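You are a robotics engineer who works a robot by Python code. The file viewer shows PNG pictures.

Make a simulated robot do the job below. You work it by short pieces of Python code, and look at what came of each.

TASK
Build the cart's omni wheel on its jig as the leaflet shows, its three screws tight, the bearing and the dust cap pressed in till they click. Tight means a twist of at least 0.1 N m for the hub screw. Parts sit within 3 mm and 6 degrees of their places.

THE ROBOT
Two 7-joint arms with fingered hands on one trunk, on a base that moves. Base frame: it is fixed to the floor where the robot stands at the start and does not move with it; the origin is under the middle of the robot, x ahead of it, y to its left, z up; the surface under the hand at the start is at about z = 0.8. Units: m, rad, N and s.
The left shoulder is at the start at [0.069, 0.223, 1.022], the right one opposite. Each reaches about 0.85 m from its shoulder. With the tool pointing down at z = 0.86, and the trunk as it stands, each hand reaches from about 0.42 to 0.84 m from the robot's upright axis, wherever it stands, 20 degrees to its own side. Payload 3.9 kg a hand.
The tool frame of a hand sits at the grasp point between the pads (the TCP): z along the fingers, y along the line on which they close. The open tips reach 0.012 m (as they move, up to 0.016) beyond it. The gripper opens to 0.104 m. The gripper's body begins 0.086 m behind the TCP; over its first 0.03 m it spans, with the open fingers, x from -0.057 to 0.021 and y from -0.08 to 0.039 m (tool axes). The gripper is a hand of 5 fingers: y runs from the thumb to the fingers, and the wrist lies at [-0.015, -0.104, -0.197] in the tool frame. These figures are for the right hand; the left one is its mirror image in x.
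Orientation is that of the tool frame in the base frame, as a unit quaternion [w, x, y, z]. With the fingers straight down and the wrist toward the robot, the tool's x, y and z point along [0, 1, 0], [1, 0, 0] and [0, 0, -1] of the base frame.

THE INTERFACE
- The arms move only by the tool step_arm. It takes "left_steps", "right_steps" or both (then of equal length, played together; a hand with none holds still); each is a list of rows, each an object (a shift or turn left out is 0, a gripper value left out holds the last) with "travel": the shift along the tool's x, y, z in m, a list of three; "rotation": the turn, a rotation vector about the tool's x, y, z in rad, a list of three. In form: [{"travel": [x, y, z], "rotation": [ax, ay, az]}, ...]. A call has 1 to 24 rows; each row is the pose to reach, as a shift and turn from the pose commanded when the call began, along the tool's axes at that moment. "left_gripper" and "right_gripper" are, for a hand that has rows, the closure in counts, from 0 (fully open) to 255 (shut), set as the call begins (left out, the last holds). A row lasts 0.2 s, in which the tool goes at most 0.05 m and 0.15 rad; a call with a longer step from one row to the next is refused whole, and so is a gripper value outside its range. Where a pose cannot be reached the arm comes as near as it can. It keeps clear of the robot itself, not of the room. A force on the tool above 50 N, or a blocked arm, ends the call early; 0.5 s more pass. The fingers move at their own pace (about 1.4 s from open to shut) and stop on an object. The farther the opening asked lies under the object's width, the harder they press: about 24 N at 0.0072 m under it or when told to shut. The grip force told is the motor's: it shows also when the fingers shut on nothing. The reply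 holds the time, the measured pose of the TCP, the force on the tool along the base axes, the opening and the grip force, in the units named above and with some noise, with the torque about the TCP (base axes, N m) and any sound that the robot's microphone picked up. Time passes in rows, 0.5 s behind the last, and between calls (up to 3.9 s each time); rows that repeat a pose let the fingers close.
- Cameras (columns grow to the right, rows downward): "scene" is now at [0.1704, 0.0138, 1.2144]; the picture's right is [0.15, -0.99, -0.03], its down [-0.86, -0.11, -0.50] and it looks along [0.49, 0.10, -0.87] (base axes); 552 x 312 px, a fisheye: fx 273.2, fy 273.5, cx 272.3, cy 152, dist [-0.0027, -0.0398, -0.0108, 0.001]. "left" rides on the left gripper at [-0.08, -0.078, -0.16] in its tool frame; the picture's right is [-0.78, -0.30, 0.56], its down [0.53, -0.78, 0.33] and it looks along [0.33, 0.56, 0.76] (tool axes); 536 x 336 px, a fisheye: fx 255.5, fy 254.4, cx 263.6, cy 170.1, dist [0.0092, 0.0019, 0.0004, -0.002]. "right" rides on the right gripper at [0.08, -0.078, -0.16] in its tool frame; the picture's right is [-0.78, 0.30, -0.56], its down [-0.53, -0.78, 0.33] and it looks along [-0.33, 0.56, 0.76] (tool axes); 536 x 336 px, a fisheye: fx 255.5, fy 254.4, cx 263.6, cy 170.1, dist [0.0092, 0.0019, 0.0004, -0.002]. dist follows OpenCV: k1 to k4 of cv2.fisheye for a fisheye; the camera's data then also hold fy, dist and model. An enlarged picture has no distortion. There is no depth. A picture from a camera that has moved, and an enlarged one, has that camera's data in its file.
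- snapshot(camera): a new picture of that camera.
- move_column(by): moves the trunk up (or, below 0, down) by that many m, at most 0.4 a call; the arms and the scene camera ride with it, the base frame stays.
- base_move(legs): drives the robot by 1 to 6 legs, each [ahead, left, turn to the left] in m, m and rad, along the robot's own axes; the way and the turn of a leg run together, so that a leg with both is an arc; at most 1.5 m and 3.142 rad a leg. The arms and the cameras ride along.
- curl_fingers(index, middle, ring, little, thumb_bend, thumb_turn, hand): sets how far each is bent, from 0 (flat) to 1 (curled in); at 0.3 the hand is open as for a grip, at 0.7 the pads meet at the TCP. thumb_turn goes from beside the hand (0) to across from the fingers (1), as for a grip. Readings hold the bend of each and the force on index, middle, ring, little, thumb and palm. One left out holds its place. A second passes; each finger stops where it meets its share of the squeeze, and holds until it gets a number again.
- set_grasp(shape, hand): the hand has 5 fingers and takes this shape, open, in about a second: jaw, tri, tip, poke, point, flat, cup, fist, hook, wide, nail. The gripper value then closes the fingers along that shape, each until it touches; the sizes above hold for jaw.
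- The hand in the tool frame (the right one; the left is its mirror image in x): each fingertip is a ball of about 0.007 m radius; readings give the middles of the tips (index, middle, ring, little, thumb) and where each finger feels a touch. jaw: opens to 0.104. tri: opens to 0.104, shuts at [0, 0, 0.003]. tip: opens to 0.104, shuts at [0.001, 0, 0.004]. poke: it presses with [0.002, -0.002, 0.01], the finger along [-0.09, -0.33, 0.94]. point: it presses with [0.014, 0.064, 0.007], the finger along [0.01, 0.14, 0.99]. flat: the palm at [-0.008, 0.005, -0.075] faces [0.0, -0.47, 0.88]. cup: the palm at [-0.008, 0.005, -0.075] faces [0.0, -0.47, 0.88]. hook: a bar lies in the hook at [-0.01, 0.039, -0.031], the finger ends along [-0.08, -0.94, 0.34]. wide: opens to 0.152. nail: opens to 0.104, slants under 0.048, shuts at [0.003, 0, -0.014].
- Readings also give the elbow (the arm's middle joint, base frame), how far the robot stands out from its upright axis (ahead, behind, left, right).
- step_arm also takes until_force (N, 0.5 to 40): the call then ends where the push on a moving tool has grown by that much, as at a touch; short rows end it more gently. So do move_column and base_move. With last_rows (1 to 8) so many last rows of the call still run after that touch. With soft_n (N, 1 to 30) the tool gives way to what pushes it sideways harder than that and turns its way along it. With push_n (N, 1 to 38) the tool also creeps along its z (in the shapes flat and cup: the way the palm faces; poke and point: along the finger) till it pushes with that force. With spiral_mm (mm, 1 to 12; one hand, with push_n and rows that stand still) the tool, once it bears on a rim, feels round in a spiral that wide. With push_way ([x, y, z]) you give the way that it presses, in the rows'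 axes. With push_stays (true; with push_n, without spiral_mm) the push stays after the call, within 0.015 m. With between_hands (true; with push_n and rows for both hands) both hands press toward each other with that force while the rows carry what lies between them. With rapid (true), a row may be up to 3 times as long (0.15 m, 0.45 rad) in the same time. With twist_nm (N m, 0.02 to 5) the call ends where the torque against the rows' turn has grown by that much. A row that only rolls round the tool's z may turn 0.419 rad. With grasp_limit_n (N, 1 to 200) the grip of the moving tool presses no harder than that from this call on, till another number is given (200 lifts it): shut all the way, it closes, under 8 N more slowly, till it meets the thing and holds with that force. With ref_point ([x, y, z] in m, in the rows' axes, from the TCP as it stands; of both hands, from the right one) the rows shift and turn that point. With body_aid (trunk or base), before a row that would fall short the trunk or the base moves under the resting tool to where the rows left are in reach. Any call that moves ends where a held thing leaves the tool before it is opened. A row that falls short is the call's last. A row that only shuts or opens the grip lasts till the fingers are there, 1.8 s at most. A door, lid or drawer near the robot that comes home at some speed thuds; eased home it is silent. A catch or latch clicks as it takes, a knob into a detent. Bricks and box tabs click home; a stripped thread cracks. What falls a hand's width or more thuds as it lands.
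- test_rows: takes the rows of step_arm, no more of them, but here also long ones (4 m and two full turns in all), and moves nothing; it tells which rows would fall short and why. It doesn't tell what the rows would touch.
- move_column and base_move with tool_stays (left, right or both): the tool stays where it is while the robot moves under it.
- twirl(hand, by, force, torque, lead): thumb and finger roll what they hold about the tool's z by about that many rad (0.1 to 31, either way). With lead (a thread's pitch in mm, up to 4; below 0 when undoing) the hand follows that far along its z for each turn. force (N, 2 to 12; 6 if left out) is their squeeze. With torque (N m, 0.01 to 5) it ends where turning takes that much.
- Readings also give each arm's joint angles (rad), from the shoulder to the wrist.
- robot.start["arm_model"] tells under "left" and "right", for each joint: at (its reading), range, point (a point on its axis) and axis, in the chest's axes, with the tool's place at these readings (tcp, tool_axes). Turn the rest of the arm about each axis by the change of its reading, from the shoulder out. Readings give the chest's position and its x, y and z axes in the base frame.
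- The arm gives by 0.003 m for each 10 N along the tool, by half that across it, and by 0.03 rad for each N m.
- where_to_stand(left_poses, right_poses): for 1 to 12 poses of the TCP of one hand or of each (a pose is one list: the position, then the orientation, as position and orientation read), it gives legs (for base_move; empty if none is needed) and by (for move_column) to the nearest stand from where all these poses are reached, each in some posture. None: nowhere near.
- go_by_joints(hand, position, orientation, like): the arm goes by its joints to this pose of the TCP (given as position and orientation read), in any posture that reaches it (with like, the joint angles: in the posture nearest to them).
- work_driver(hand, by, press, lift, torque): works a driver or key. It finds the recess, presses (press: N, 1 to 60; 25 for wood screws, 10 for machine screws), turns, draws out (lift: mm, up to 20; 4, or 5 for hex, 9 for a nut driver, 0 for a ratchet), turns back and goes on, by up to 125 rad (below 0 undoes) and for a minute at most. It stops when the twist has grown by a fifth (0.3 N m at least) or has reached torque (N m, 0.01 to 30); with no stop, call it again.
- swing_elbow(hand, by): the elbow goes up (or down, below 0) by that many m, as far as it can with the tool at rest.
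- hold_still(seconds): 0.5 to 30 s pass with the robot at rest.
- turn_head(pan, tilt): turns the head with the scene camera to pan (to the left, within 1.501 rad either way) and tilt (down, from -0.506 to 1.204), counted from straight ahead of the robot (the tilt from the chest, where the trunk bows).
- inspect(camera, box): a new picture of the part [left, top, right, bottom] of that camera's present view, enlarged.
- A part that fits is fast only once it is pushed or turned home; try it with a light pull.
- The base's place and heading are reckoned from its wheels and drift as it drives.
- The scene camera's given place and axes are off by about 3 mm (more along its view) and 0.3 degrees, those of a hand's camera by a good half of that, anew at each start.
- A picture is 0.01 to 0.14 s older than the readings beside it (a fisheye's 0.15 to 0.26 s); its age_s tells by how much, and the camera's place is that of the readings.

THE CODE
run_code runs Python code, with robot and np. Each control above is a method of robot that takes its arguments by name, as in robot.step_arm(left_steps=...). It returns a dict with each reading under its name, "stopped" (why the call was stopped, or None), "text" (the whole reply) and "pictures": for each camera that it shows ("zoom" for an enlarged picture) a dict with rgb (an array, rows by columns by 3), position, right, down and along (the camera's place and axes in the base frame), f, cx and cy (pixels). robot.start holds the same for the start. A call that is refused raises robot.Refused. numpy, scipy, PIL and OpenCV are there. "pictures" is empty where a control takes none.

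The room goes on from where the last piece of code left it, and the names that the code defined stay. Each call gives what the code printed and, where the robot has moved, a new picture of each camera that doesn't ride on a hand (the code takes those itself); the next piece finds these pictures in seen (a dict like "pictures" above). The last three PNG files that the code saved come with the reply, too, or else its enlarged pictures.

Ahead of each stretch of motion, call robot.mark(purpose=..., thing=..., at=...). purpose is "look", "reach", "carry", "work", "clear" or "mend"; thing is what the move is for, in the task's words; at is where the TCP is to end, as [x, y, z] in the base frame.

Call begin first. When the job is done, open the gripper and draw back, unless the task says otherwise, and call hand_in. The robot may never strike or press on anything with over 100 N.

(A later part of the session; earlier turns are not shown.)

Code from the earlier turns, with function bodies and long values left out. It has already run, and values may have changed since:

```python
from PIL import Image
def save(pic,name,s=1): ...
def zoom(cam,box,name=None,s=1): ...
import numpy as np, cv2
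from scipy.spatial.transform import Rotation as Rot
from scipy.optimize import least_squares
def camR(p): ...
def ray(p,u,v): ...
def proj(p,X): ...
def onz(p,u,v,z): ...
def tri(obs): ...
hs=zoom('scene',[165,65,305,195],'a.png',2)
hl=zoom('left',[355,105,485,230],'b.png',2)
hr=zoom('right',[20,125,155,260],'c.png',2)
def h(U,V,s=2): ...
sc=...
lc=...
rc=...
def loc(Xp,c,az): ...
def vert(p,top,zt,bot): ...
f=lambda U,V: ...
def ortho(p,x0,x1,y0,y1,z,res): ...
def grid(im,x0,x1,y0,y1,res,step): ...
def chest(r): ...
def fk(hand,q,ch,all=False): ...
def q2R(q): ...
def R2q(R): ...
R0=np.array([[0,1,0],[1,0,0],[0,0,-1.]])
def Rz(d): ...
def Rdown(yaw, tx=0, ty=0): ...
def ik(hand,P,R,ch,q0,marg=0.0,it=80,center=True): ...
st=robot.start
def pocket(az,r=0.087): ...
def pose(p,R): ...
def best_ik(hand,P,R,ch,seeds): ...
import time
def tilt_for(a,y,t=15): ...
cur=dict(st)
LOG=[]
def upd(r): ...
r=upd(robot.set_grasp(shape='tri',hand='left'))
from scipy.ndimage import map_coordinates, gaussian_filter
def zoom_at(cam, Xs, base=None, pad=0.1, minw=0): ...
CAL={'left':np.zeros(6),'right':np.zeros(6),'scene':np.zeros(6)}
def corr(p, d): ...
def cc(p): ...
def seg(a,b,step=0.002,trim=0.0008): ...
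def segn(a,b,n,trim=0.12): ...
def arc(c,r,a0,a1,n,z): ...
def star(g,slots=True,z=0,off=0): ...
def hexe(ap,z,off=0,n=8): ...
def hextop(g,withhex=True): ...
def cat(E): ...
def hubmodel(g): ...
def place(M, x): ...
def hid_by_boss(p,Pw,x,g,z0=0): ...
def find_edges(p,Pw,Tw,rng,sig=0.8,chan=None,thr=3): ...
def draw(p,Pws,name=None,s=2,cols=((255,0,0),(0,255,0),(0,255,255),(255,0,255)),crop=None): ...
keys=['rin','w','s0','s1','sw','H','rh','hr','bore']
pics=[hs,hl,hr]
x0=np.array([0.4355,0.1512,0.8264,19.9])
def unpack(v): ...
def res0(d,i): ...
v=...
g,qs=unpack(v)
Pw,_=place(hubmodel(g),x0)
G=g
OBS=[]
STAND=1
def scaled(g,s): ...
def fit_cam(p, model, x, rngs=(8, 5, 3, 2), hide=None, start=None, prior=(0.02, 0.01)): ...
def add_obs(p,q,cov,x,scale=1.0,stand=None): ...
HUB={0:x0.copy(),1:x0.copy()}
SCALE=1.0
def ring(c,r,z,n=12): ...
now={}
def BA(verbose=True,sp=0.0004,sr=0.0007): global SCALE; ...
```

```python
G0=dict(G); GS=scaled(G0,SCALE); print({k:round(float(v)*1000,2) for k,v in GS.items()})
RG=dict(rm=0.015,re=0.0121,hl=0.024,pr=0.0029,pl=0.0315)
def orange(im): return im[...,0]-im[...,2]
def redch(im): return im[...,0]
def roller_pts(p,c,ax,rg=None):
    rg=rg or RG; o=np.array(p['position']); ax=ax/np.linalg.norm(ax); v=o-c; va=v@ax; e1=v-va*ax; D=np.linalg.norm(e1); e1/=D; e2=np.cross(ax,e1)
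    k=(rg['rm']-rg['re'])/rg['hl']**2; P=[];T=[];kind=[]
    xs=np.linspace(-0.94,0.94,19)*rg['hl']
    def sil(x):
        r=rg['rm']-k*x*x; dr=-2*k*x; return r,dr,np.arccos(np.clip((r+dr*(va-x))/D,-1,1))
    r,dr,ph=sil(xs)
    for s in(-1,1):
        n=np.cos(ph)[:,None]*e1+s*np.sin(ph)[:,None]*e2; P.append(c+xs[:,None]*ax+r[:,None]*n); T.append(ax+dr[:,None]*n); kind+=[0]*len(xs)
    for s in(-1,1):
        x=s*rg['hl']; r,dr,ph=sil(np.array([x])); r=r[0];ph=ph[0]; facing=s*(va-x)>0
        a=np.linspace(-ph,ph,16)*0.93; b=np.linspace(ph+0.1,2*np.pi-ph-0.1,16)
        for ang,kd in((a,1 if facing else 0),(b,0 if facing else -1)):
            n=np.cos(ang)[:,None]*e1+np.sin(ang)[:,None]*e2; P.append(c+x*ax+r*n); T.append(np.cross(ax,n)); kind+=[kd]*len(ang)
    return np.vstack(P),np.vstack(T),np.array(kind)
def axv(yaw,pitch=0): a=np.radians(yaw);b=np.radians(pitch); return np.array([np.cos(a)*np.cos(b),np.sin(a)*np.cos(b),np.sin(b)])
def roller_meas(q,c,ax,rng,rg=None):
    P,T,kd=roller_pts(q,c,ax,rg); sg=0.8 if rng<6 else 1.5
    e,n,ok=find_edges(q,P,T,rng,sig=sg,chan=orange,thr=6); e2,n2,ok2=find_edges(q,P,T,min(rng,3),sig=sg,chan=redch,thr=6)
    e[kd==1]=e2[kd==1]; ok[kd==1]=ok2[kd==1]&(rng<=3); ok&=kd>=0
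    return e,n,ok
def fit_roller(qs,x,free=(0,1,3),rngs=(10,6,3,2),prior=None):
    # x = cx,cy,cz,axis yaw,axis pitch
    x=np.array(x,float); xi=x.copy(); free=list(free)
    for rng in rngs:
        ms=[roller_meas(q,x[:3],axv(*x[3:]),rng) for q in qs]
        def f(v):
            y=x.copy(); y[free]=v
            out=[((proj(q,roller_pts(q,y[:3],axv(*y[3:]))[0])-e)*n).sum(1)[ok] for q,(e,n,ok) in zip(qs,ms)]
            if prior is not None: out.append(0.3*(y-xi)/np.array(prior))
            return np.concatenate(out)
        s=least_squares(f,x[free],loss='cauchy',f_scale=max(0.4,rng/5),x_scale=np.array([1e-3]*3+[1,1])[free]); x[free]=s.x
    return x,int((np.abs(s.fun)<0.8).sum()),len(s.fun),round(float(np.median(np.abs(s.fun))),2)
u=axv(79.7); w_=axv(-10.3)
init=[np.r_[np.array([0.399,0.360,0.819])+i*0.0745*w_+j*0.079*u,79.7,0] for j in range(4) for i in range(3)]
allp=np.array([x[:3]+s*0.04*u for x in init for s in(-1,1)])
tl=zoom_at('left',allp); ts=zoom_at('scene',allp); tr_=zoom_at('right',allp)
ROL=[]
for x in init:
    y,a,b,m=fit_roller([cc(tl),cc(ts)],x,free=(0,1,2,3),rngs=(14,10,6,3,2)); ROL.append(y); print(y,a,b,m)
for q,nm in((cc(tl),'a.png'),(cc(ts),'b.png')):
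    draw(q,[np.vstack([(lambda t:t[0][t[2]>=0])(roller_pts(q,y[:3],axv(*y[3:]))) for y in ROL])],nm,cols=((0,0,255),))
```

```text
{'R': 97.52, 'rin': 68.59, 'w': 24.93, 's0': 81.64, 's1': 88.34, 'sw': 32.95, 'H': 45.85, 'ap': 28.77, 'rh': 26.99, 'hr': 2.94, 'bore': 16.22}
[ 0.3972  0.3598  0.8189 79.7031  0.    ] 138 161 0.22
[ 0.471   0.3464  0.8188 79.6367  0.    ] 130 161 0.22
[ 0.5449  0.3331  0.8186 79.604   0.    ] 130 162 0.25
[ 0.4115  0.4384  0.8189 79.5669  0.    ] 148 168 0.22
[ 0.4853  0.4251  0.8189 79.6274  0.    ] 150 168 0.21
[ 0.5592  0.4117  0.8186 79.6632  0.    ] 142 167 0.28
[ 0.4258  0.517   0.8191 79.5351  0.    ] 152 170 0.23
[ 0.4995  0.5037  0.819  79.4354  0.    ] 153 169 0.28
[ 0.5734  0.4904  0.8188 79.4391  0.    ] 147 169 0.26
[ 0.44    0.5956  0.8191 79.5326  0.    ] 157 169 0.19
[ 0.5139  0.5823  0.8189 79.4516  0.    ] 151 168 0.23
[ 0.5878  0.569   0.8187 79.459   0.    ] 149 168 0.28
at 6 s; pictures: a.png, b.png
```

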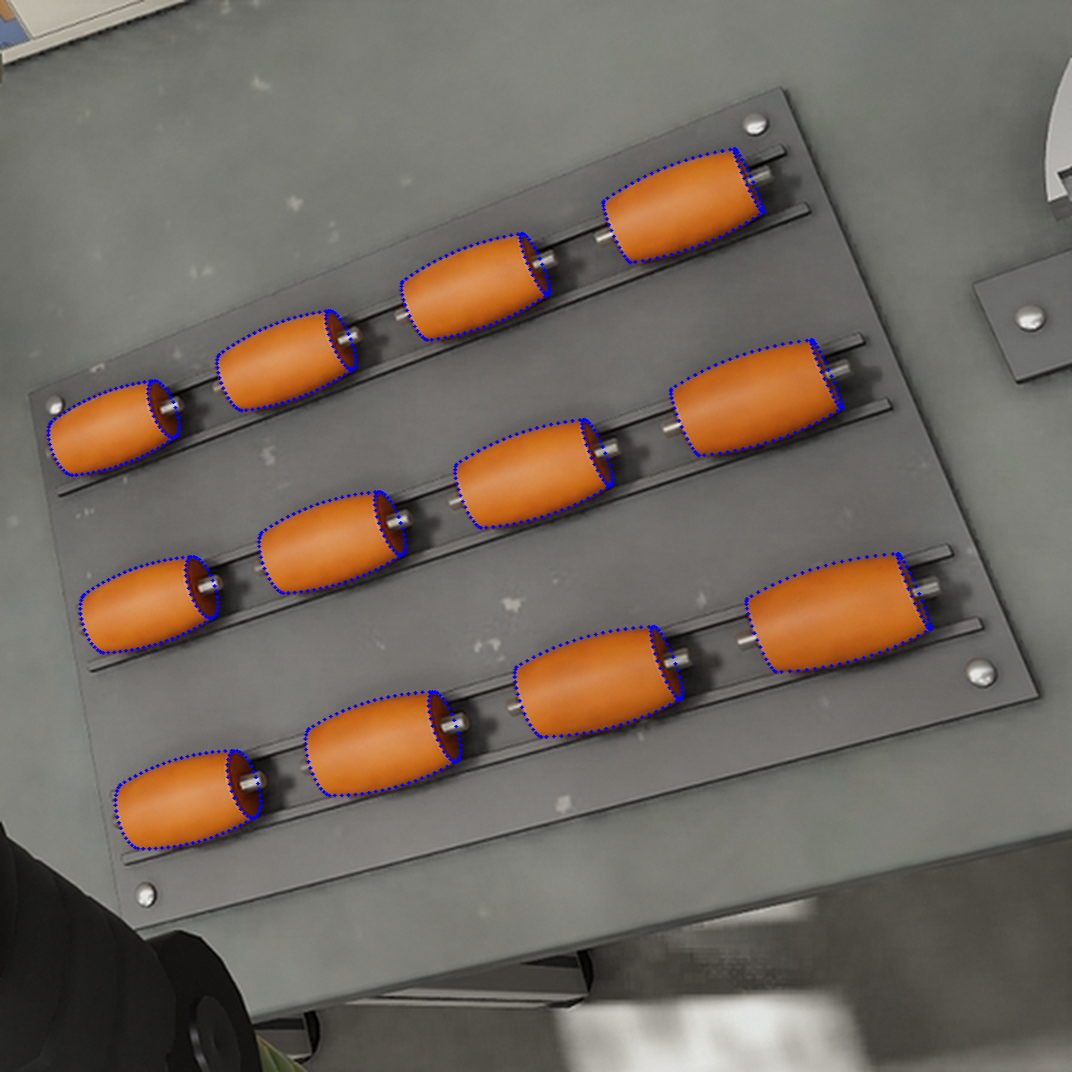

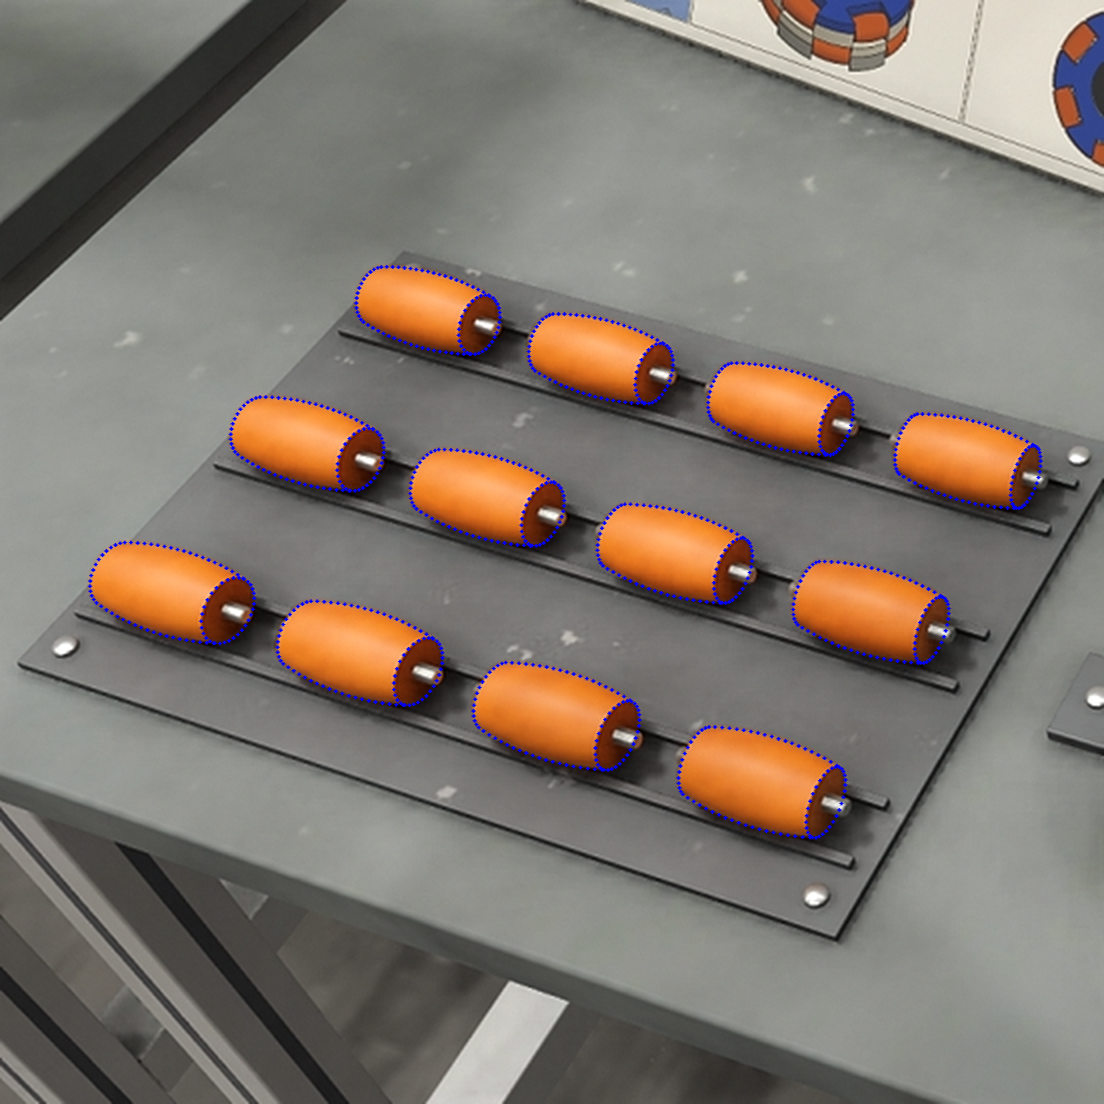

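```python
from scipy.spatial.transform import Slerp
def meas(hand): return np.array(cur[hand+'_position']),q2R(cur[hand+'_orientation'])
CMD={h_:(meas(h_)[0],Rz(0.1)@R0) for h_ in('left','right')}
def plan(p0,Ra,wps,vmax=0.042,wmax=0.125,blend=0.03,end_slow=0.012,start_slow=0.015,acc=0.014):
    # wps: list of (pos,R[,blend]); returns dense poses -> rows with rounded corners and eased speed
    Ps=[np.array(p0,float)]+[np.array(w[0],float) for w in wps]; Rs=[Ra]+[w[1] for w in wps]
    bl=[w[2] if len(w)>2 else blend for w in wps]
    k=vmax/wmax
    Ls=[max(np.linalg.norm(Ps[i+1]-Ps[i]),k*Rot.from_matrix(Rs[i+1]@Rs[i].T).magnitude(),1e-6) for i in range(len(wps))]
    S=np.r_[0,np.cumsum(Ls)]; sl=Slerp(S,Rot.from_matrix(Rs)); Pa=np.array(Ps)
    lin=lambda s:np.array([np.interp(s,S,Pa[:,j]) for j in range(3)])
    def pos(s):
        for i in range(1,len(S)-1):
            b=min(bl[i-1],Ls[i-1]*0.5,Ls[i]*0.5)
            if b>0 and abs(s-S[i])<b:
                t=(s-S[i]+b)/(2*b); return (1-t)**2*lin(S[i]-b)+2*t*(1-t)*Pa[i]+t*t*lin(S[i]+b)
        return lin(s)
    n=1
    while True:
        st_=np.minimum(vmax,np.minimum(start_slow+acc*np.arange(n),end_slow+acc*np.arange(n)[::-1]))
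        if st_.sum()>=S[-1]: break
        n+=1
    ss=np.minimum(np.cumsum(st_)*S[-1]/st_.sum(),S[-1])
    return [(pos(s),sl(s).as_matrix()) for s in ss]
def torows(hand,poses):
    p0,Ra=CMD[hand]
    return [dict(travel=[float(v) for v in Ra.T@(p-p0)],rotation=[float(v) for v in Rot.from_matrix(Ra.T@R).as_rotvec()]) for p,R in poses]
def brief(hand,r):
    p,R=meas(hand); e=(p-CMD[hand][0])*1000; er=Rot.from_matrix(R@CMD[hand][1].T).as_rotvec()*1000
    print(hand,'t',cur['clock'],'pos',p,'err mm',np.round(e,1),'mrad',np.round(er,0),'F',cur[hand+'_ft_force'],'w',cur[hand+'_grip_width'],'ff',cur[hand+'_finger forces'],'STOP:'+str(r['stopped']) if r['stopped'] else '')
    ex=[l for l in r['text'].split('\n') if l.split(':')[0] not in st and l.strip()]
    if ex: print('   ',ex)
def run(hand,poses,grip=None,quiet=False,**kw):
    while poses:
        n=len(poses) if len(poses)<=24 else int(np.ceil(len(poses)/np.ceil(len(poses)/24)))
        part,poses=poses[:n],poses[n:]
        a={hand+'_steps':torows(hand,part)}; 
        if grip is not None: a[hand+'_gripper']=int(grip)
        r=upd(robot.step_arm(**a,**kw)); CMD[hand]=part[-1]
        if r['stopped'] or 'push_n' in kw or 'soft_n' in kw:
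            CMD[hand]=(meas(hand)[0],part[-1][1])
            if r['stopped']: break
    if not quiet: brief(hand,r)
    return r
def go(hand,wps,grip=None,kw={},**pk): return run(hand,plan(*CMD[hand],wps,**pk),grip,**kw)
def test(hand,wps,**pk):
    ps=plan(*CMD[hand],wps,**pk); n=len(ps)
    if n>24: ps=[ps[int(round(i))] for i in np.linspace(0,n-1,24)]
    r=robot.test_rows(**{hand+'_steps':torows(hand,ps)}); print(n,'rows:',r['text']); return r
def gv(w): return int(round(255*(1-w/0.104)))
TY=-10.4
x=ROL[0]
wps=[([x[0],x[1],0.96],Rdown(TY),0.08),([x[0],x[1],0.862],Rdown(TY))]
test('left',wps)
for k in (2,8,11): test('left',wps+[([ROL[k][0],ROL[k][1],0.86],Rdown(TY)),([ROL[k][0],ROL[k][1],0.826],Rdown(TY))])
robot.mark(purpose='reach',thing='roller 1',at=[float(x[0]),float(x[1]),0.828])
r=go('left',wps,grip=gv(0.048))
print(cur['left_fingertips'],cur['left_joint angles'],cur['left_elbow'],cur['chest position'],list(r['pictures']))
save(robot.snapshot(camera='left')['pictures']['left'],'a.png',2)
```

```text
14 rows: every row is in reach
left fingertips at the last pose, as now bent (base frame): [[0.451, 0.339, 0.861], [0.455, 0.356, 0.86], [0.394, 0.385, 0.913], [0.393, 0.396, 0.918], [0.338, 0.369, 0.861]]
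18 rows: every row is in reach
left fingertips at the last pose, as now bent (base frame): [[0.599, 0.312, 0.825], [0.603, 0.329, 0.824], [0.541, 0.358, 0.878], [0.541, 0.368, 0.883], [0.485, 0.342, 0.826]]
20 rows: every row is in reach
left fingertips at the last pose, as now bent (base frame): [[0.628, 0.469, 0.824], [0.632, 0.486, 0.823], [0.57, 0.515, 0.877], [0.57, 0.526, 0.882], [0.514, 0.499, 0.825]]
21 rows: left hand would fall short: row 19, 20, 21 (row 19: the arm is stretched; short by 0.008 m and 0.0 rad; the last pose is in reach with the trunk moved by -0.2 m; with body_aid the robot looks for a place from which the rows are in reach)
left fingertips at the last pose, as now bent (base frame): [[0.642, 0.548, 0.824], [0.646, 0.565, 0.823], [0.584, 0.594, 0.877], [0.584, 0.604, 0.882], [0.529, 0.578, 0.825]]
left t 9.9 pos [0.3933 0.3578 0.8636] err mm [-3.9 -2.   1.6] mrad [-4.  2. -4.] F [0.0, -0.1, -0.4] w 0.0477 ff [0.1, 0.1, 0.1, 0.0, 0.0, 0.1] 
    ["left joints allow a turn about the tool's z of: [0.349, -2.443]"]
[[-0.0096, 0.0314, 0.004], [0.0088, 0.0312, 0.0038], [0.025, -0.0071, -0.0547], [0.0373, -0.0078, -0.0619], [0.0006, -0.032, 0.0032]] [0.791, 1.161, -1.248, 1.908, 0.675, -0.787, 0.824] [0.0688, 0.5758, 1.1532] [-0.0778, 0.064, 1.2517] []
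at 10 s; pictures: scene, a.png
```

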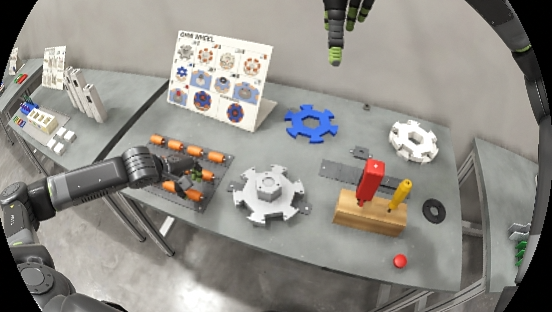

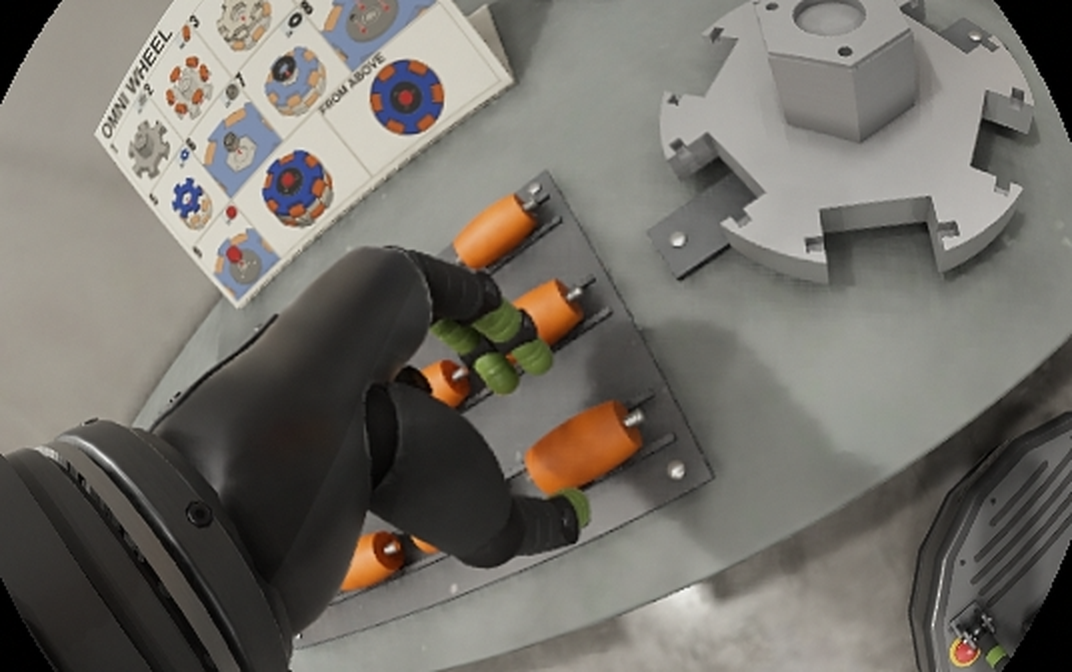

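```python
def hubx(): return HUB[STAND].copy()
def Gs(): return scaled(G0,SCALE)
def handmask(q,Pw):
    # points that fall on the black or green hand, or on orange rollers
    uv=np.round(proj(q,Pw)).astype(int); H,W=q['rgb'].shape[:2]
    if '_m' not in q:
        im=q['rgb'].astype(int); m=((im[...,1]-im[...,2])>35)|((im[...,0]-im[...,2])>40)
        q['_m']=cv2.dilate(m.astype(np.uint8),np.ones((7,7),np.uint8))>0
    return q['_m'][np.clip(uv[:,1],0,H-1),np.clip(uv[:,0],0,W-1)]
def see_hub(cam,pts=None,rngs=(12,8,5,3,2),add=True,name=None,model=None,z0=0):
    x=hubx(); g=Gs()
    p=zoom_at(cam,pts if pts is not None else np.vstack([ring(x,0.1,x[2]),ring(x,0.03,x[2]+0.046)]))
    M=model or hubmodel(g)
    q,cov,a,b,m=fit_cam(p,M,x,rngs=rngs,hide=lambda q,P:hid_by_boss(q,P,x,g,z0)|handmask(q,P))
    q0=cc(p); c3=np.array(x[:3]); 
    # where the hub is, in the base frame, as this picture has it
    dR=camR(q0).T@camR(q); hc=q0['position']+dR@(c3-q['position'])
    print(cam,'hub fit',a,b,round(m,2),'shift mm',np.round((hc-c3)*1000,2),'rot mrad',np.round(Rot.from_matrix(dR).as_rotvec()*1000,1))
    if add and a>60: add_obs(p,q,cov,x,scale=SCALE)
    if name: draw(q,[place(M,x)[0]],name)
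    return p,q
def toolpose(p):
    # tool pose from the (uncorrected) pose of its camera
    return None
p,q=see_hub('left',name='a.png'); see_hub('scene'); see_hub('right')
BA(verbose=3)
x=ROL[0]; pz=zoom_at('left',np.array([x[:3]+s*0.04*axv(x[3]) for s in(-1,1)]),minw=90)
y=fit_roller([cc(pz)],x,free=(0,1,2,3),rngs=(20,12,6,3,2)); print(y)
draw(cc(pz),[(lambda t:t[0][t[2]>=0])(roller_pts(cc(pz),y[0][:3],axv(*y[0][3:])))],'b.png',cols=((0,0,255),))
P_,R_=meas('left'); print(R_.T@(pz['position']-P_), camR(pz)@R_)
P0_,R0_=np.array(st['left_position']),q2R(st['left_orientation']); print(R0_.T@(hl['position']-P0_), camR(hl)@R0_)
```

```text
left hub fit 346 348 0.05 shift mm [-2.63  1.08  2.05] rot mrad [-0.4 -0.4  1.1]
scene hub fit 399 400 0.08 shift mm [-1.    0.68  0.75] rot mrad [-0.3  0.1  0.1]
right hub fit 404 405 0.14 shift mm [-0.84  3.08 -0.94] rot mrad [0.2 0.8 0.3]
scale 0.9721766752214818 0.0013559768111000541 hub {0: [0.434, 0.1522, 0.8356, 19.7407], 1: [0.4331, 0.1516, 0.8356, 19.7198]} sd z 0.0015064779267686945 sd xy [0.0013 0.0011 0.0971]
scene [ 5.89 -1.22 -3.2  -2.99 -2.51  4.6 ] [0.52 1.12 1.39 1.18 1.05 1.44]
left [-3.18  1.93 -1.91 -0.88  0.76 -0.49] [1.08 0.77 1.34 1.09 1.05 1.44]
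right [ 1.1   0.81  3.05 -0.06  1.15 -1.75] [1.12 0.95 1.4  1.08 1.1  1.43]
1 left [-0.65 -0.28 -0.41 -0.06  0.52 -1.37] 3.5
1 scene [-0.16  0.04 -0.04 -0.16 -0.28 -0.97] 2.3
1 right [-0.5  -0.9  -0.18 -1.17 -0.94 -0.21] 3.3
(array([ 0.3943,  0.3616,  0.8199, 79.8607,  0.    ]), 76, 77, 0.26)
[-0.0796 -0.0789 -0.1607] [[-0.7766 -0.2961  0.5562]
 [ 0.5343 -0.7773  0.3323]
 [ 0.3339  0.5552  0.7618]]
[-0.08   -0.0772 -0.1615] [[-0.7758 -0.2962  0.5572]
 [ 0.5359 -0.7754  0.3339]
 [ 0.3331  0.5577  0.7603]]
at 10 s; pictures: a.png, b.png
```

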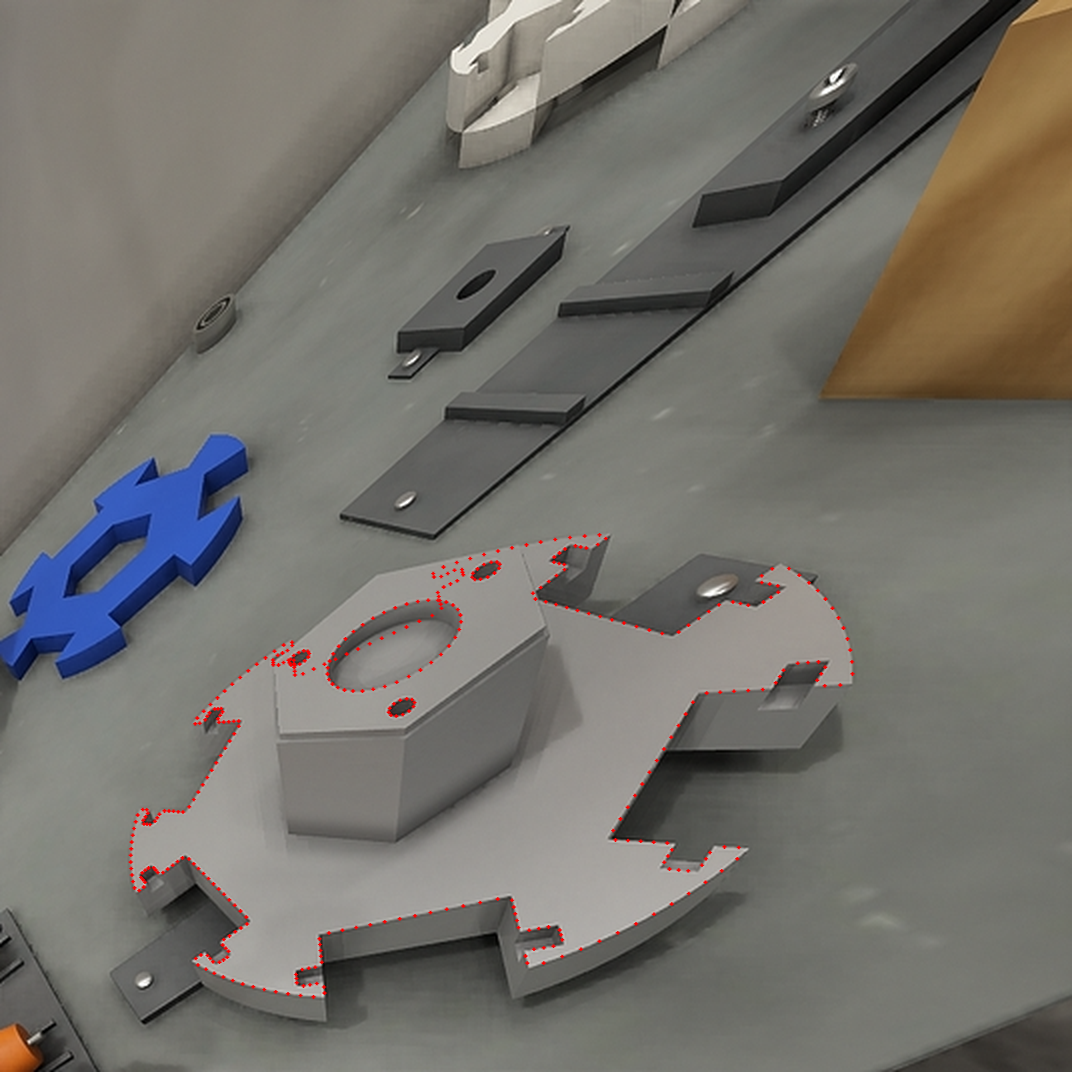

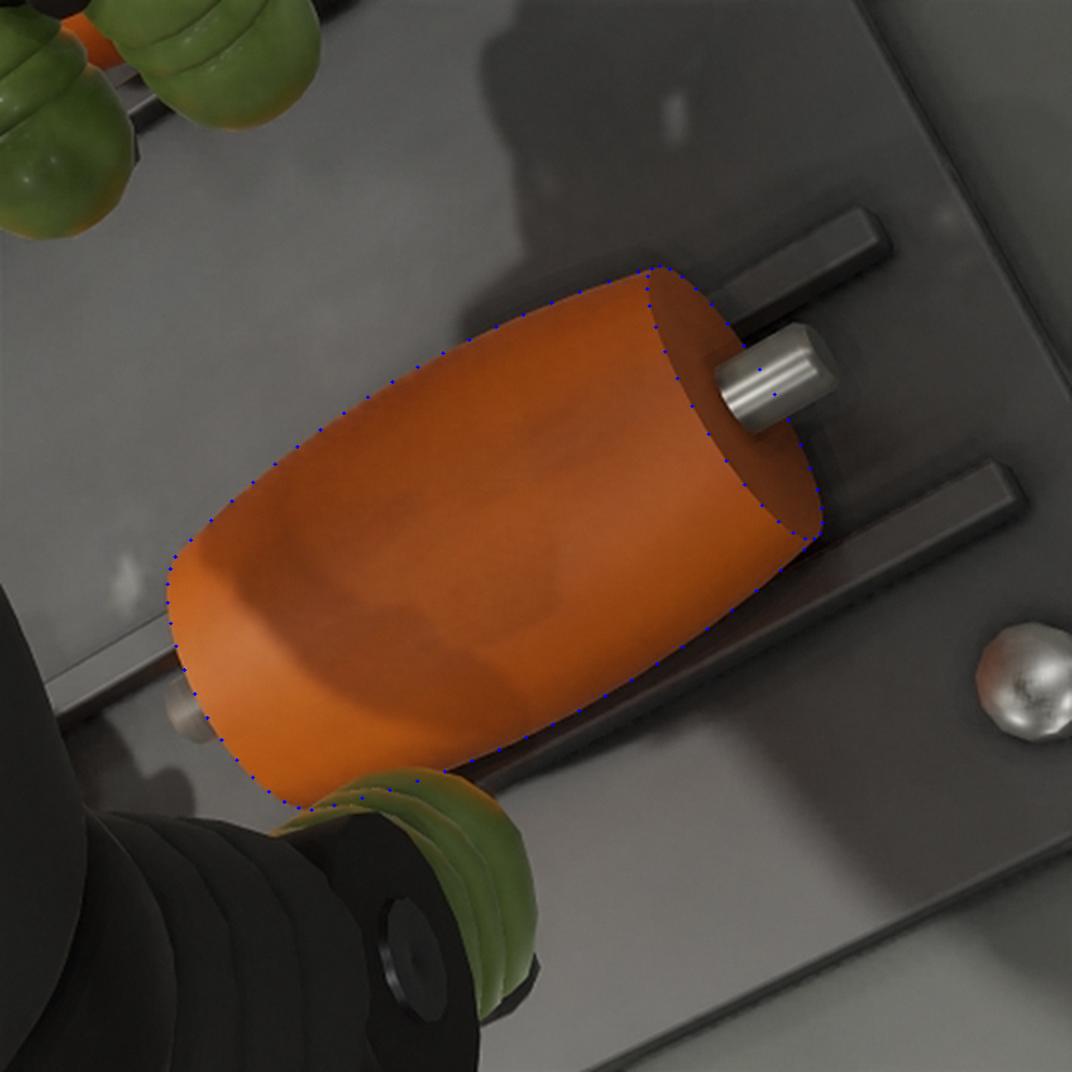

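```python
import re,ast
def tips_at(hand,trav):
    r=robot.test_rows(**{hand+'_steps':[dict(travel=list(map(float,trav)))]})
    m=re.search(hand+r' fingertips at the last pose.*?: (\[\[.*?\]\])',r['text']); return np.array(ast.literal_eval(m.group(1)))
def query(hand,rot=True):
    tl_=np.array(cur[hand+'_fingertips']); R=CMD[hand][1]
    a=tips_at(hand,[0,0,0]).mean(0)
    if rot:
        z=tips_at(hand,[0,0,-0.9]).mean(0); y=tips_at(hand,[0,0.9,0]).mean(0)
        z=(a-z)/0.9; y=(y-a)/0.9; M=np.c_[np.cross(y,z),y,z]; u_,s_,vt=np.linalg.svd(M); R=u_@vt
    return a-R@tl_.mean(0),R
t0=time.time(); p,R=query('left'); print(time.time()-t0,p,(p-CMD['left'][0])*1000,Rot.from_matrix(R@CMD['left'][1].T).as_rotvec()*1000)
print(meas('left')[0]-p,Rot.from_matrix(meas('left')[1]@R.T).as_rotvec()*1000)
for i in range(3):
    s_=robot.snapshot(camera='left')['pictures']['left']; print(s_['position'],R.T@(s_['position']-p),s_['along'])
print(camR(s_)@R)
r=robot.test_rows(left_steps=[dict(travel=[0,0,0])]); print(r.keys())
```

```text
1.5770244598388672 [0.3957 0.3583 0.8637] [-1.531  -1.5125  1.7247] [-4.2133 -0.8495 -1.98  ]
[-0.0024 -0.0005 -0.0001] [ 0.1222  2.6371 -1.9257]
[0.3014 0.2948 1.0247] [-0.0802 -0.0808 -0.1608] [ 0.6058  0.2227 -0.7638]
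[0.3014 0.2948 1.0247] [-0.0802 -0.0808 -0.1608] [ 0.6058  0.2227 -0.7638]
[0.3014 0.2948 1.0247] [-0.0802 -0.0808 -0.1608] [ 0.6058  0.2227 -0.7638]
[[-0.7762 -0.299   0.5551]
 [ 0.5357 -0.7771  0.3304]
 [ 0.3326  0.5538  0.7633]]
dict_keys(['stopped', 'text', 'every row is in reach', 'left fingertips at the last pose, as now bent (base frame)', 'pictures'])
at 10 s; pictures: scene
```

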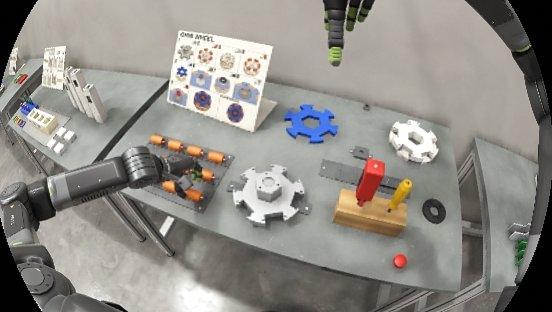

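```python
CMD['left']=(p,R)
def bias(hand): return meas(hand)[0]-CMD[hand][0]
xr=y[0]
tgt=np.array([xr[0],xr[1],0.8199+0.006])-bias('left')
robot.mark(purpose='reach',thing='roller 1',at=[float(v) for v in tgt])
r=go('left',[(tgt,Rdown(xr[3]-90))],end_slow=0.006,start_slow=0.012,acc=0.008)
r=run('left',[CMD['left']],grip=255,grasp_limit_n=10)
print(r['text'])
def see_roller(x,cam='left',free=(0,1,2,3,4),name=None,rngs=(20,12,6,3,2),prior=None):
    pz=zoom_at(cam,np.array([x[:3]+s*0.04*axv(x[3]) for s in(-1,1)]),minw=90); q=cc(pz)
    y,a,b,m=fit_roller([q],x,free=free,rngs=rngs,prior=prior); print('roller',y,a,b,m)
    if name: draw(q,[(lambda t:t[0][t[2]>=0])(roller_pts(q,y[:3],axv(*y[3:])))],name,cols=((0,0,255),))
    return y,q
y2,q=see_roller(xr,name='a.png')
P_,R_=meas('left'); print('in tool',R_.T@(y2[:3]-P_),R_.T@axv(*y2[3:]))
zs=zoom_at('scene',ring(xr,0.08,0.85)); save(zs,'b.png',2)
```

```text
left t 11.0 pos [0.3958 0.3623 0.826 ] err mm [-0.9  0.2 -0. ] mrad [-5.  6. -0.] F [-0.6, -1.1, -0.2] w 0.0477 ff [0.0, 0.1, 0.0, 0.1, 0.0, 0.0] 
    ["left joints allow a turn about the tool's z of: [0.349, -2.618]"]
left t 12.5 pos [0.3963 0.3621 0.826 ] err mm [-0.4  0.  -0. ] mrad [-5.  3. -0.] F [1.1, 0.2, 1.8] w 0.0248 ff [4.1, 3.1, 0.0, 0.0, 5.7, 0.1] 
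    ['left_mean force: [0.73, 0.09, 0.48]', 'left_touch: [[-0.0088, 0.0129, 0.0042], [0.0081, 0.013, 0.0041], -, -, [-0.0008, -0.016, 0.0047]]', 'right_mean force: [-0.06, -0.01, 0.13]', "left joints allow a turn about the tool's z of: [0.349, -2.618]"]
clock: 12.5
left_position: [0.3963, 0.3621, 0.826]
left_orientation: [0.001, 0.767, 0.642, -0.003]
left_ft_force: [1.1, 0.2, 1.8]
left_mean force: [0.73, 0.09, 0.48]
left_torque: [-0.02, 0.03, -0.01]
left_grip_width: 0.0248
left_finger_force: 9.6
left_shape: tri
left_bend: [0.61, 0.61, 0.96, 0.98, 0.6, 1.0]
left_finger forces: [4.1, 3.1, 0.0, 0.0, 5.7, 0.1]
left_fingertips: [[-0.0085, 0.0176, 0.0041], [0.0088, 0.0179, 0.0037], [0.0252, -0.007, -0.057], [0.0352, -0.0079, -0.0637], [0.0001, -0.0214, 0.0025]]
left_touch: [[-0.0088, 0.0129, 0.0042], [0.0081, 0.013, 0.0041], -, -, [-0.0008, -0.016, 0.0047]]
left_joint angles: [0.749, 1.112, -1.283, 1.812, 0.6, -0.71, 0.86]
left_elbow: [0.0731, 0.5696, 1.1405]
right_position: [0.3867, 0.0459, 1.3025]
right_orientation: [0.001, 0.708, 0.707, -0.002]
right_ft_force: [0.0, -0.5, -0.3]
right_mean force: [-0.06, -0.01, 0.13]
right_torque: [-0.01, 0.0, -0.01]
right_grip_width: 0.1039
right_finger_force: 0.0
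right_shape: jaw
right_bend: [0.3, 0.3, 0.3, 0.3, 0.3, 0.97]
right_finger forces: [0.0, 0.0, 0.1, 0.0, 0.0, 0.1]
right_fingertips: [[0.0062, 0.0577, 0.0036], [-0.0112, 0.0595, 0.0034], [-0.0282, 0.0582, -0.0002], [-0.043, 0.0567, -0.019], [0.0003, -0.0596, 0.0016]]
right_joint angles: [2.016, 0.332, -1.302, 1.691, -1.738, 1.792, -1.827]
right_elbow: [0.246, -0.2507, 1.395]
left joints allow a turn about the tool's z of: [0.349, -2.618]
trunk travel left (down, up): [-0.369, 0.023]
robot x, y, heading: [-0.0484, 0.0594, 0.002]
stands out: [0.513, 0.319, 0.582, 0.376]
chest position: [-0.0771, 0.063, 1.2539]
chest axes: [[1.0, -0.0008, -0.0039], [0.0008, 1.0, -0.0013], [0.0039, 0.0013, 1.0]]
head pan, tilt: [0.154, 0.841]
roller [ 0.3954  0.3623  0.8186 79.5787 -0.207 ] 45 46 0.1
in tool [ 0.0001 -0.001   0.0074] [ 1.      0.0049 -0.0023]
at 13 s; pictures: scene, a.png, b.png
```

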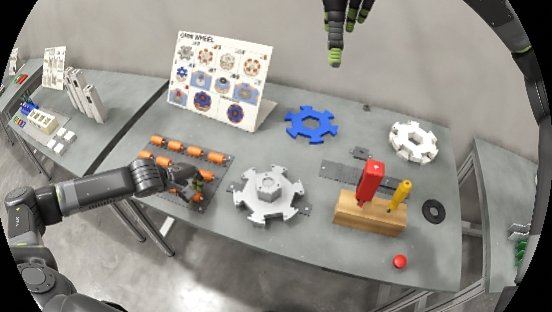

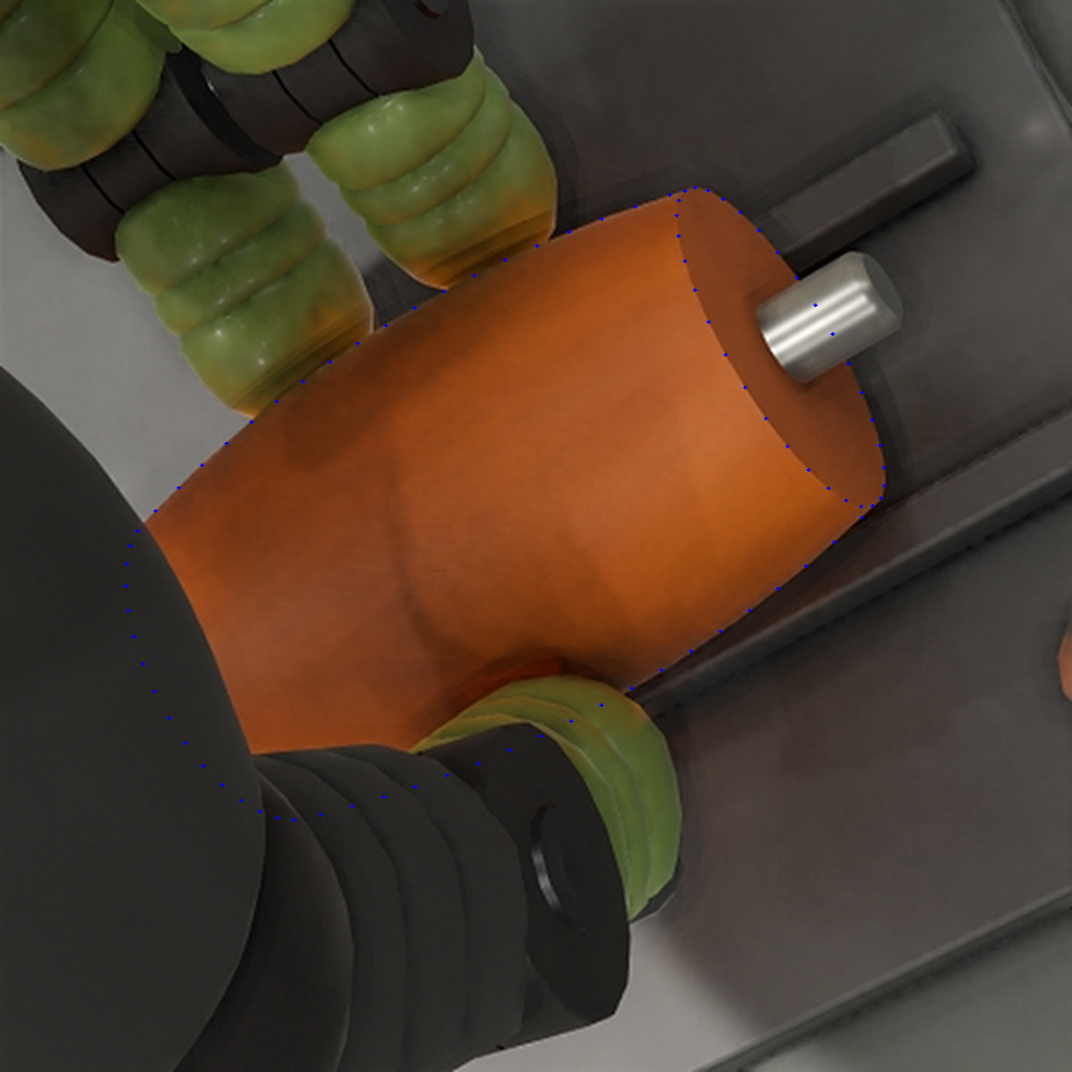

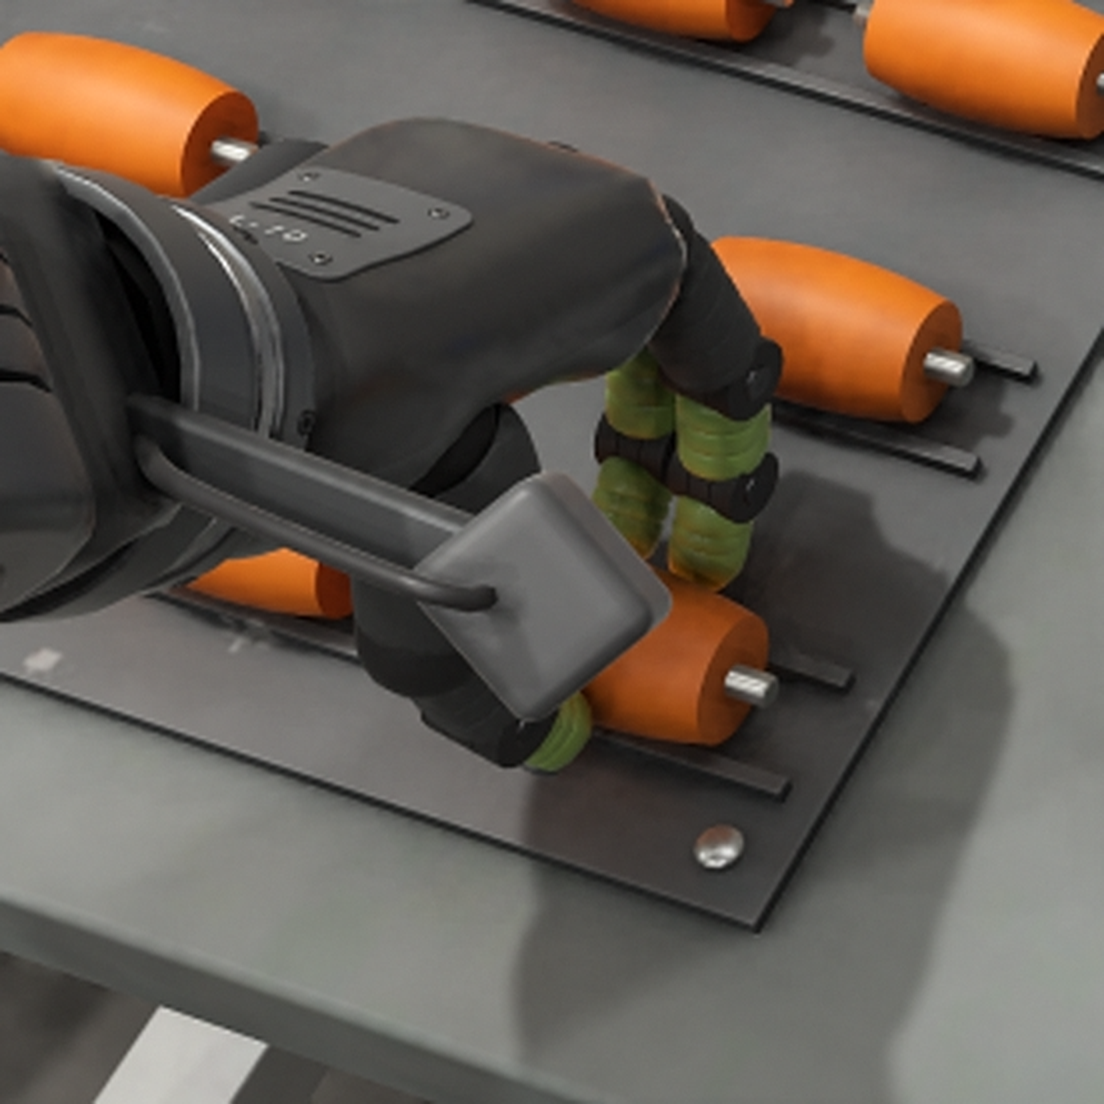

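```python
TH=np.array([0.0001,-0.001,0.0072])
def seat(az,layer=1):
    x=hubx(); a=np.radians(az); r=0.08715*SCALE
    return np.array([x[0]+r*np.cos(a),x[1]+r*np.sin(a),x[2]-0.0034+(0 if layer==1 else DZ2)])
def carry_roller(k,yaw_off,layer=1,tilt=15,via=None,n=1):
    az=hubx()[3]+k; yaw=az+yaw_off; Rt=Rdown(yaw,tilt if yaw_off==0 else -tilt)
    c=seat(az,layer); P=c+[0,0,0.025]-Rt@TH
    p0,Ra=CMD['left']; top=hubx()[2]+0.046
    # height at which the roller clears the boss and the rollers already set
    d=P[:2]-p0[:2]; t=np.clip((hubx()[:2]-p0[:2])@d/(d@d),0,1); near=np.linalg.norm(p0[:2]+t*d-hubx()[:2])
    zc=max(P[2]+0.022,top+0.045) if near<0.08 else P[2]+0.022
    wps=[([p0[0],p0[1],p0[2]+0.03],Ra,0.012),([p0[0]+0.15*d[0],p0[1]+0.15*d[1],zc],Slerp([0,1],Rot.from_matrix([Ra,Rt]))(0.15).as_matrix(),0.025),([P[0],P[1],zc],Rt,0.02),(P,Rt)]
    robot.mark(purpose='carry',thing='roller %d'%n,at=[float(v) for v in c-Rt@TH])
    r=go('left',wps,start_slow=0.008,end_slow=0.007,acc=0.01)
    return az,Rt,c
def measure_roller(az,layer=1,cams=('left','scene','right'),names=('a.png','b.png'),add=True,seated=False):
    P_,R_=meas('left'); c=seat(az,layer); ax=R_[:,0]
    xr=np.r_[P_+R_@TH,np.degrees(np.arctan2(ax[1],ax[0])),np.degrees(np.arcsin(ax[2]))]
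    if seated: xr=np.r_[c,az+90,0]
    qs=[]; x=hubx(); out={}
    for cam in cams:
        pts=np.vstack([ring(x,0.1,c[2]),ring(x,0.03,x[2]+0.046)]) if cam!='left' else np.vstack([ring(c,0.075,c[2]),ring(x,0.03,x[2]+0.046)])
        p,q=see_hub(cam,pts=pts,add=add,model=None if layer==1 else layer2model(),z0=0 if layer==1 else DZ2)
        if cam=='left':
            out['hubq']=q
            pz=zoom_at(cam,np.array([xr[:3]+s*0.045*ax for s in(-1,1)]),minw=90)
            for k_ in('position','right','down','along'): pz[k_]=q[k_]
            # the hand camera's own shift also moves what the hand holds
            dR=camR(q).T@camR(cc(p)); 
            if not seated: xr[:3]=q['position']+dR@(xr[:3]-cc(p)['position'])
            out['dR']=dR; q=pz
        qs.append(q)
    y1,a,b,m=fit_roller(qs[:1],xr,free=(0,1,2,3,4),rngs=(16,10,6,3,2),prior=[0.003,0.003,0.003,5,5])
    y,a2,b2,m2=fit_roller(qs,y1,free=(0,1,2,3,4),rngs=(4,3,2),prior=[0.003,0.003,0.003,5,5])
    for nm,yy,inf in(('pred',xr,''),('hand',y1,(a,b,m)),('all',y,(a2,b2,m2))):
        d=yy[:3]-c; print(nm,'radial,tang,up mm',np.round([d@axv(az)*1000,d@axv(az+90)*1000,d[2]*1000],2),'yaw err',round((yy[3]-az)%180-90,2),'pitch',round(yy[4],2),inf)
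    Mh=place(hubmodel(Gs()) if layer==1 else layer2model(),x)[0]
    for q,nm in zip([out['hubq']]+qs[1:],names): draw(q,[Mh,(lambda t:t[0][t[2]>=0])(roller_pts(q,y[:3],axv(*y[3:])))],nm,cols=((255,0,0),(0,0,255)))
    return y,out
az,Rt,c=carry_roller(120,-180)
y,out=measure_roller(az,names=('a.png','b.png','c.png'))
print(cur['left_fingertips'],cur['left_touch'])
```

```text
left t 15.7 pos [0.3688 0.2069 0.8635] err mm [ 1.1 -0.  -0.9] mrad [-5.  4.  2.] F [0.7, 0.5, -0.2] w 0.024 ff [4.4, 3.4, 0.0, 0.1, 7.5, 0.0] 
    ['left_touch: [[-0.009, 0.0136, 0.0036], [0.0082, 0.014, 0.004], -, -, [0.0, -0.0159, 0.0043]]', "left joints allow a turn about the tool's z of: [0.349, -2.269]"]
left hub fit 199 213 0.06 shift mm [-0.95 -0.3  -1.78] rot mrad [0.1 1.  1. ]
scene hub fit 332 334 0.09 shift mm [-0.01  0.25  0.25] rot mrad [ 0.2 -0.1  0.1]
right hub fit 362 374 0.15 shift mm [-0.41  1.57  0.34] rot mrad [ 0.3  1.  -0.1]
pred radial,tang,up mm [-1.37 -1.56 25.82] yaw err 0.1 pitch -0.39 
hand radial,tang,up mm [ 0.   -0.56 24.57] yaw err -0.59 pitch 0.74 (59, 60, 0.12)
all radial,tang,up mm [ 0.75 -0.24 25.38] yaw err -0.49 pitch 0.75 (134, 163, 0.3)
[[-0.0085, 0.0176, 0.0041], [0.0088, 0.0179, 0.0037], [0.0251, -0.0049, -0.0647], [0.0374, -0.0057, -0.0701], [0.0001, -0.0214, 0.0025]] [[-0.009, 0.0136, 0.0036], [0.0082, 0.014, 0.004], None, None, [0.0, -0.0159, 0.0043]]
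at 16 s; pictures: scene, a.png, b.png, c.png
```

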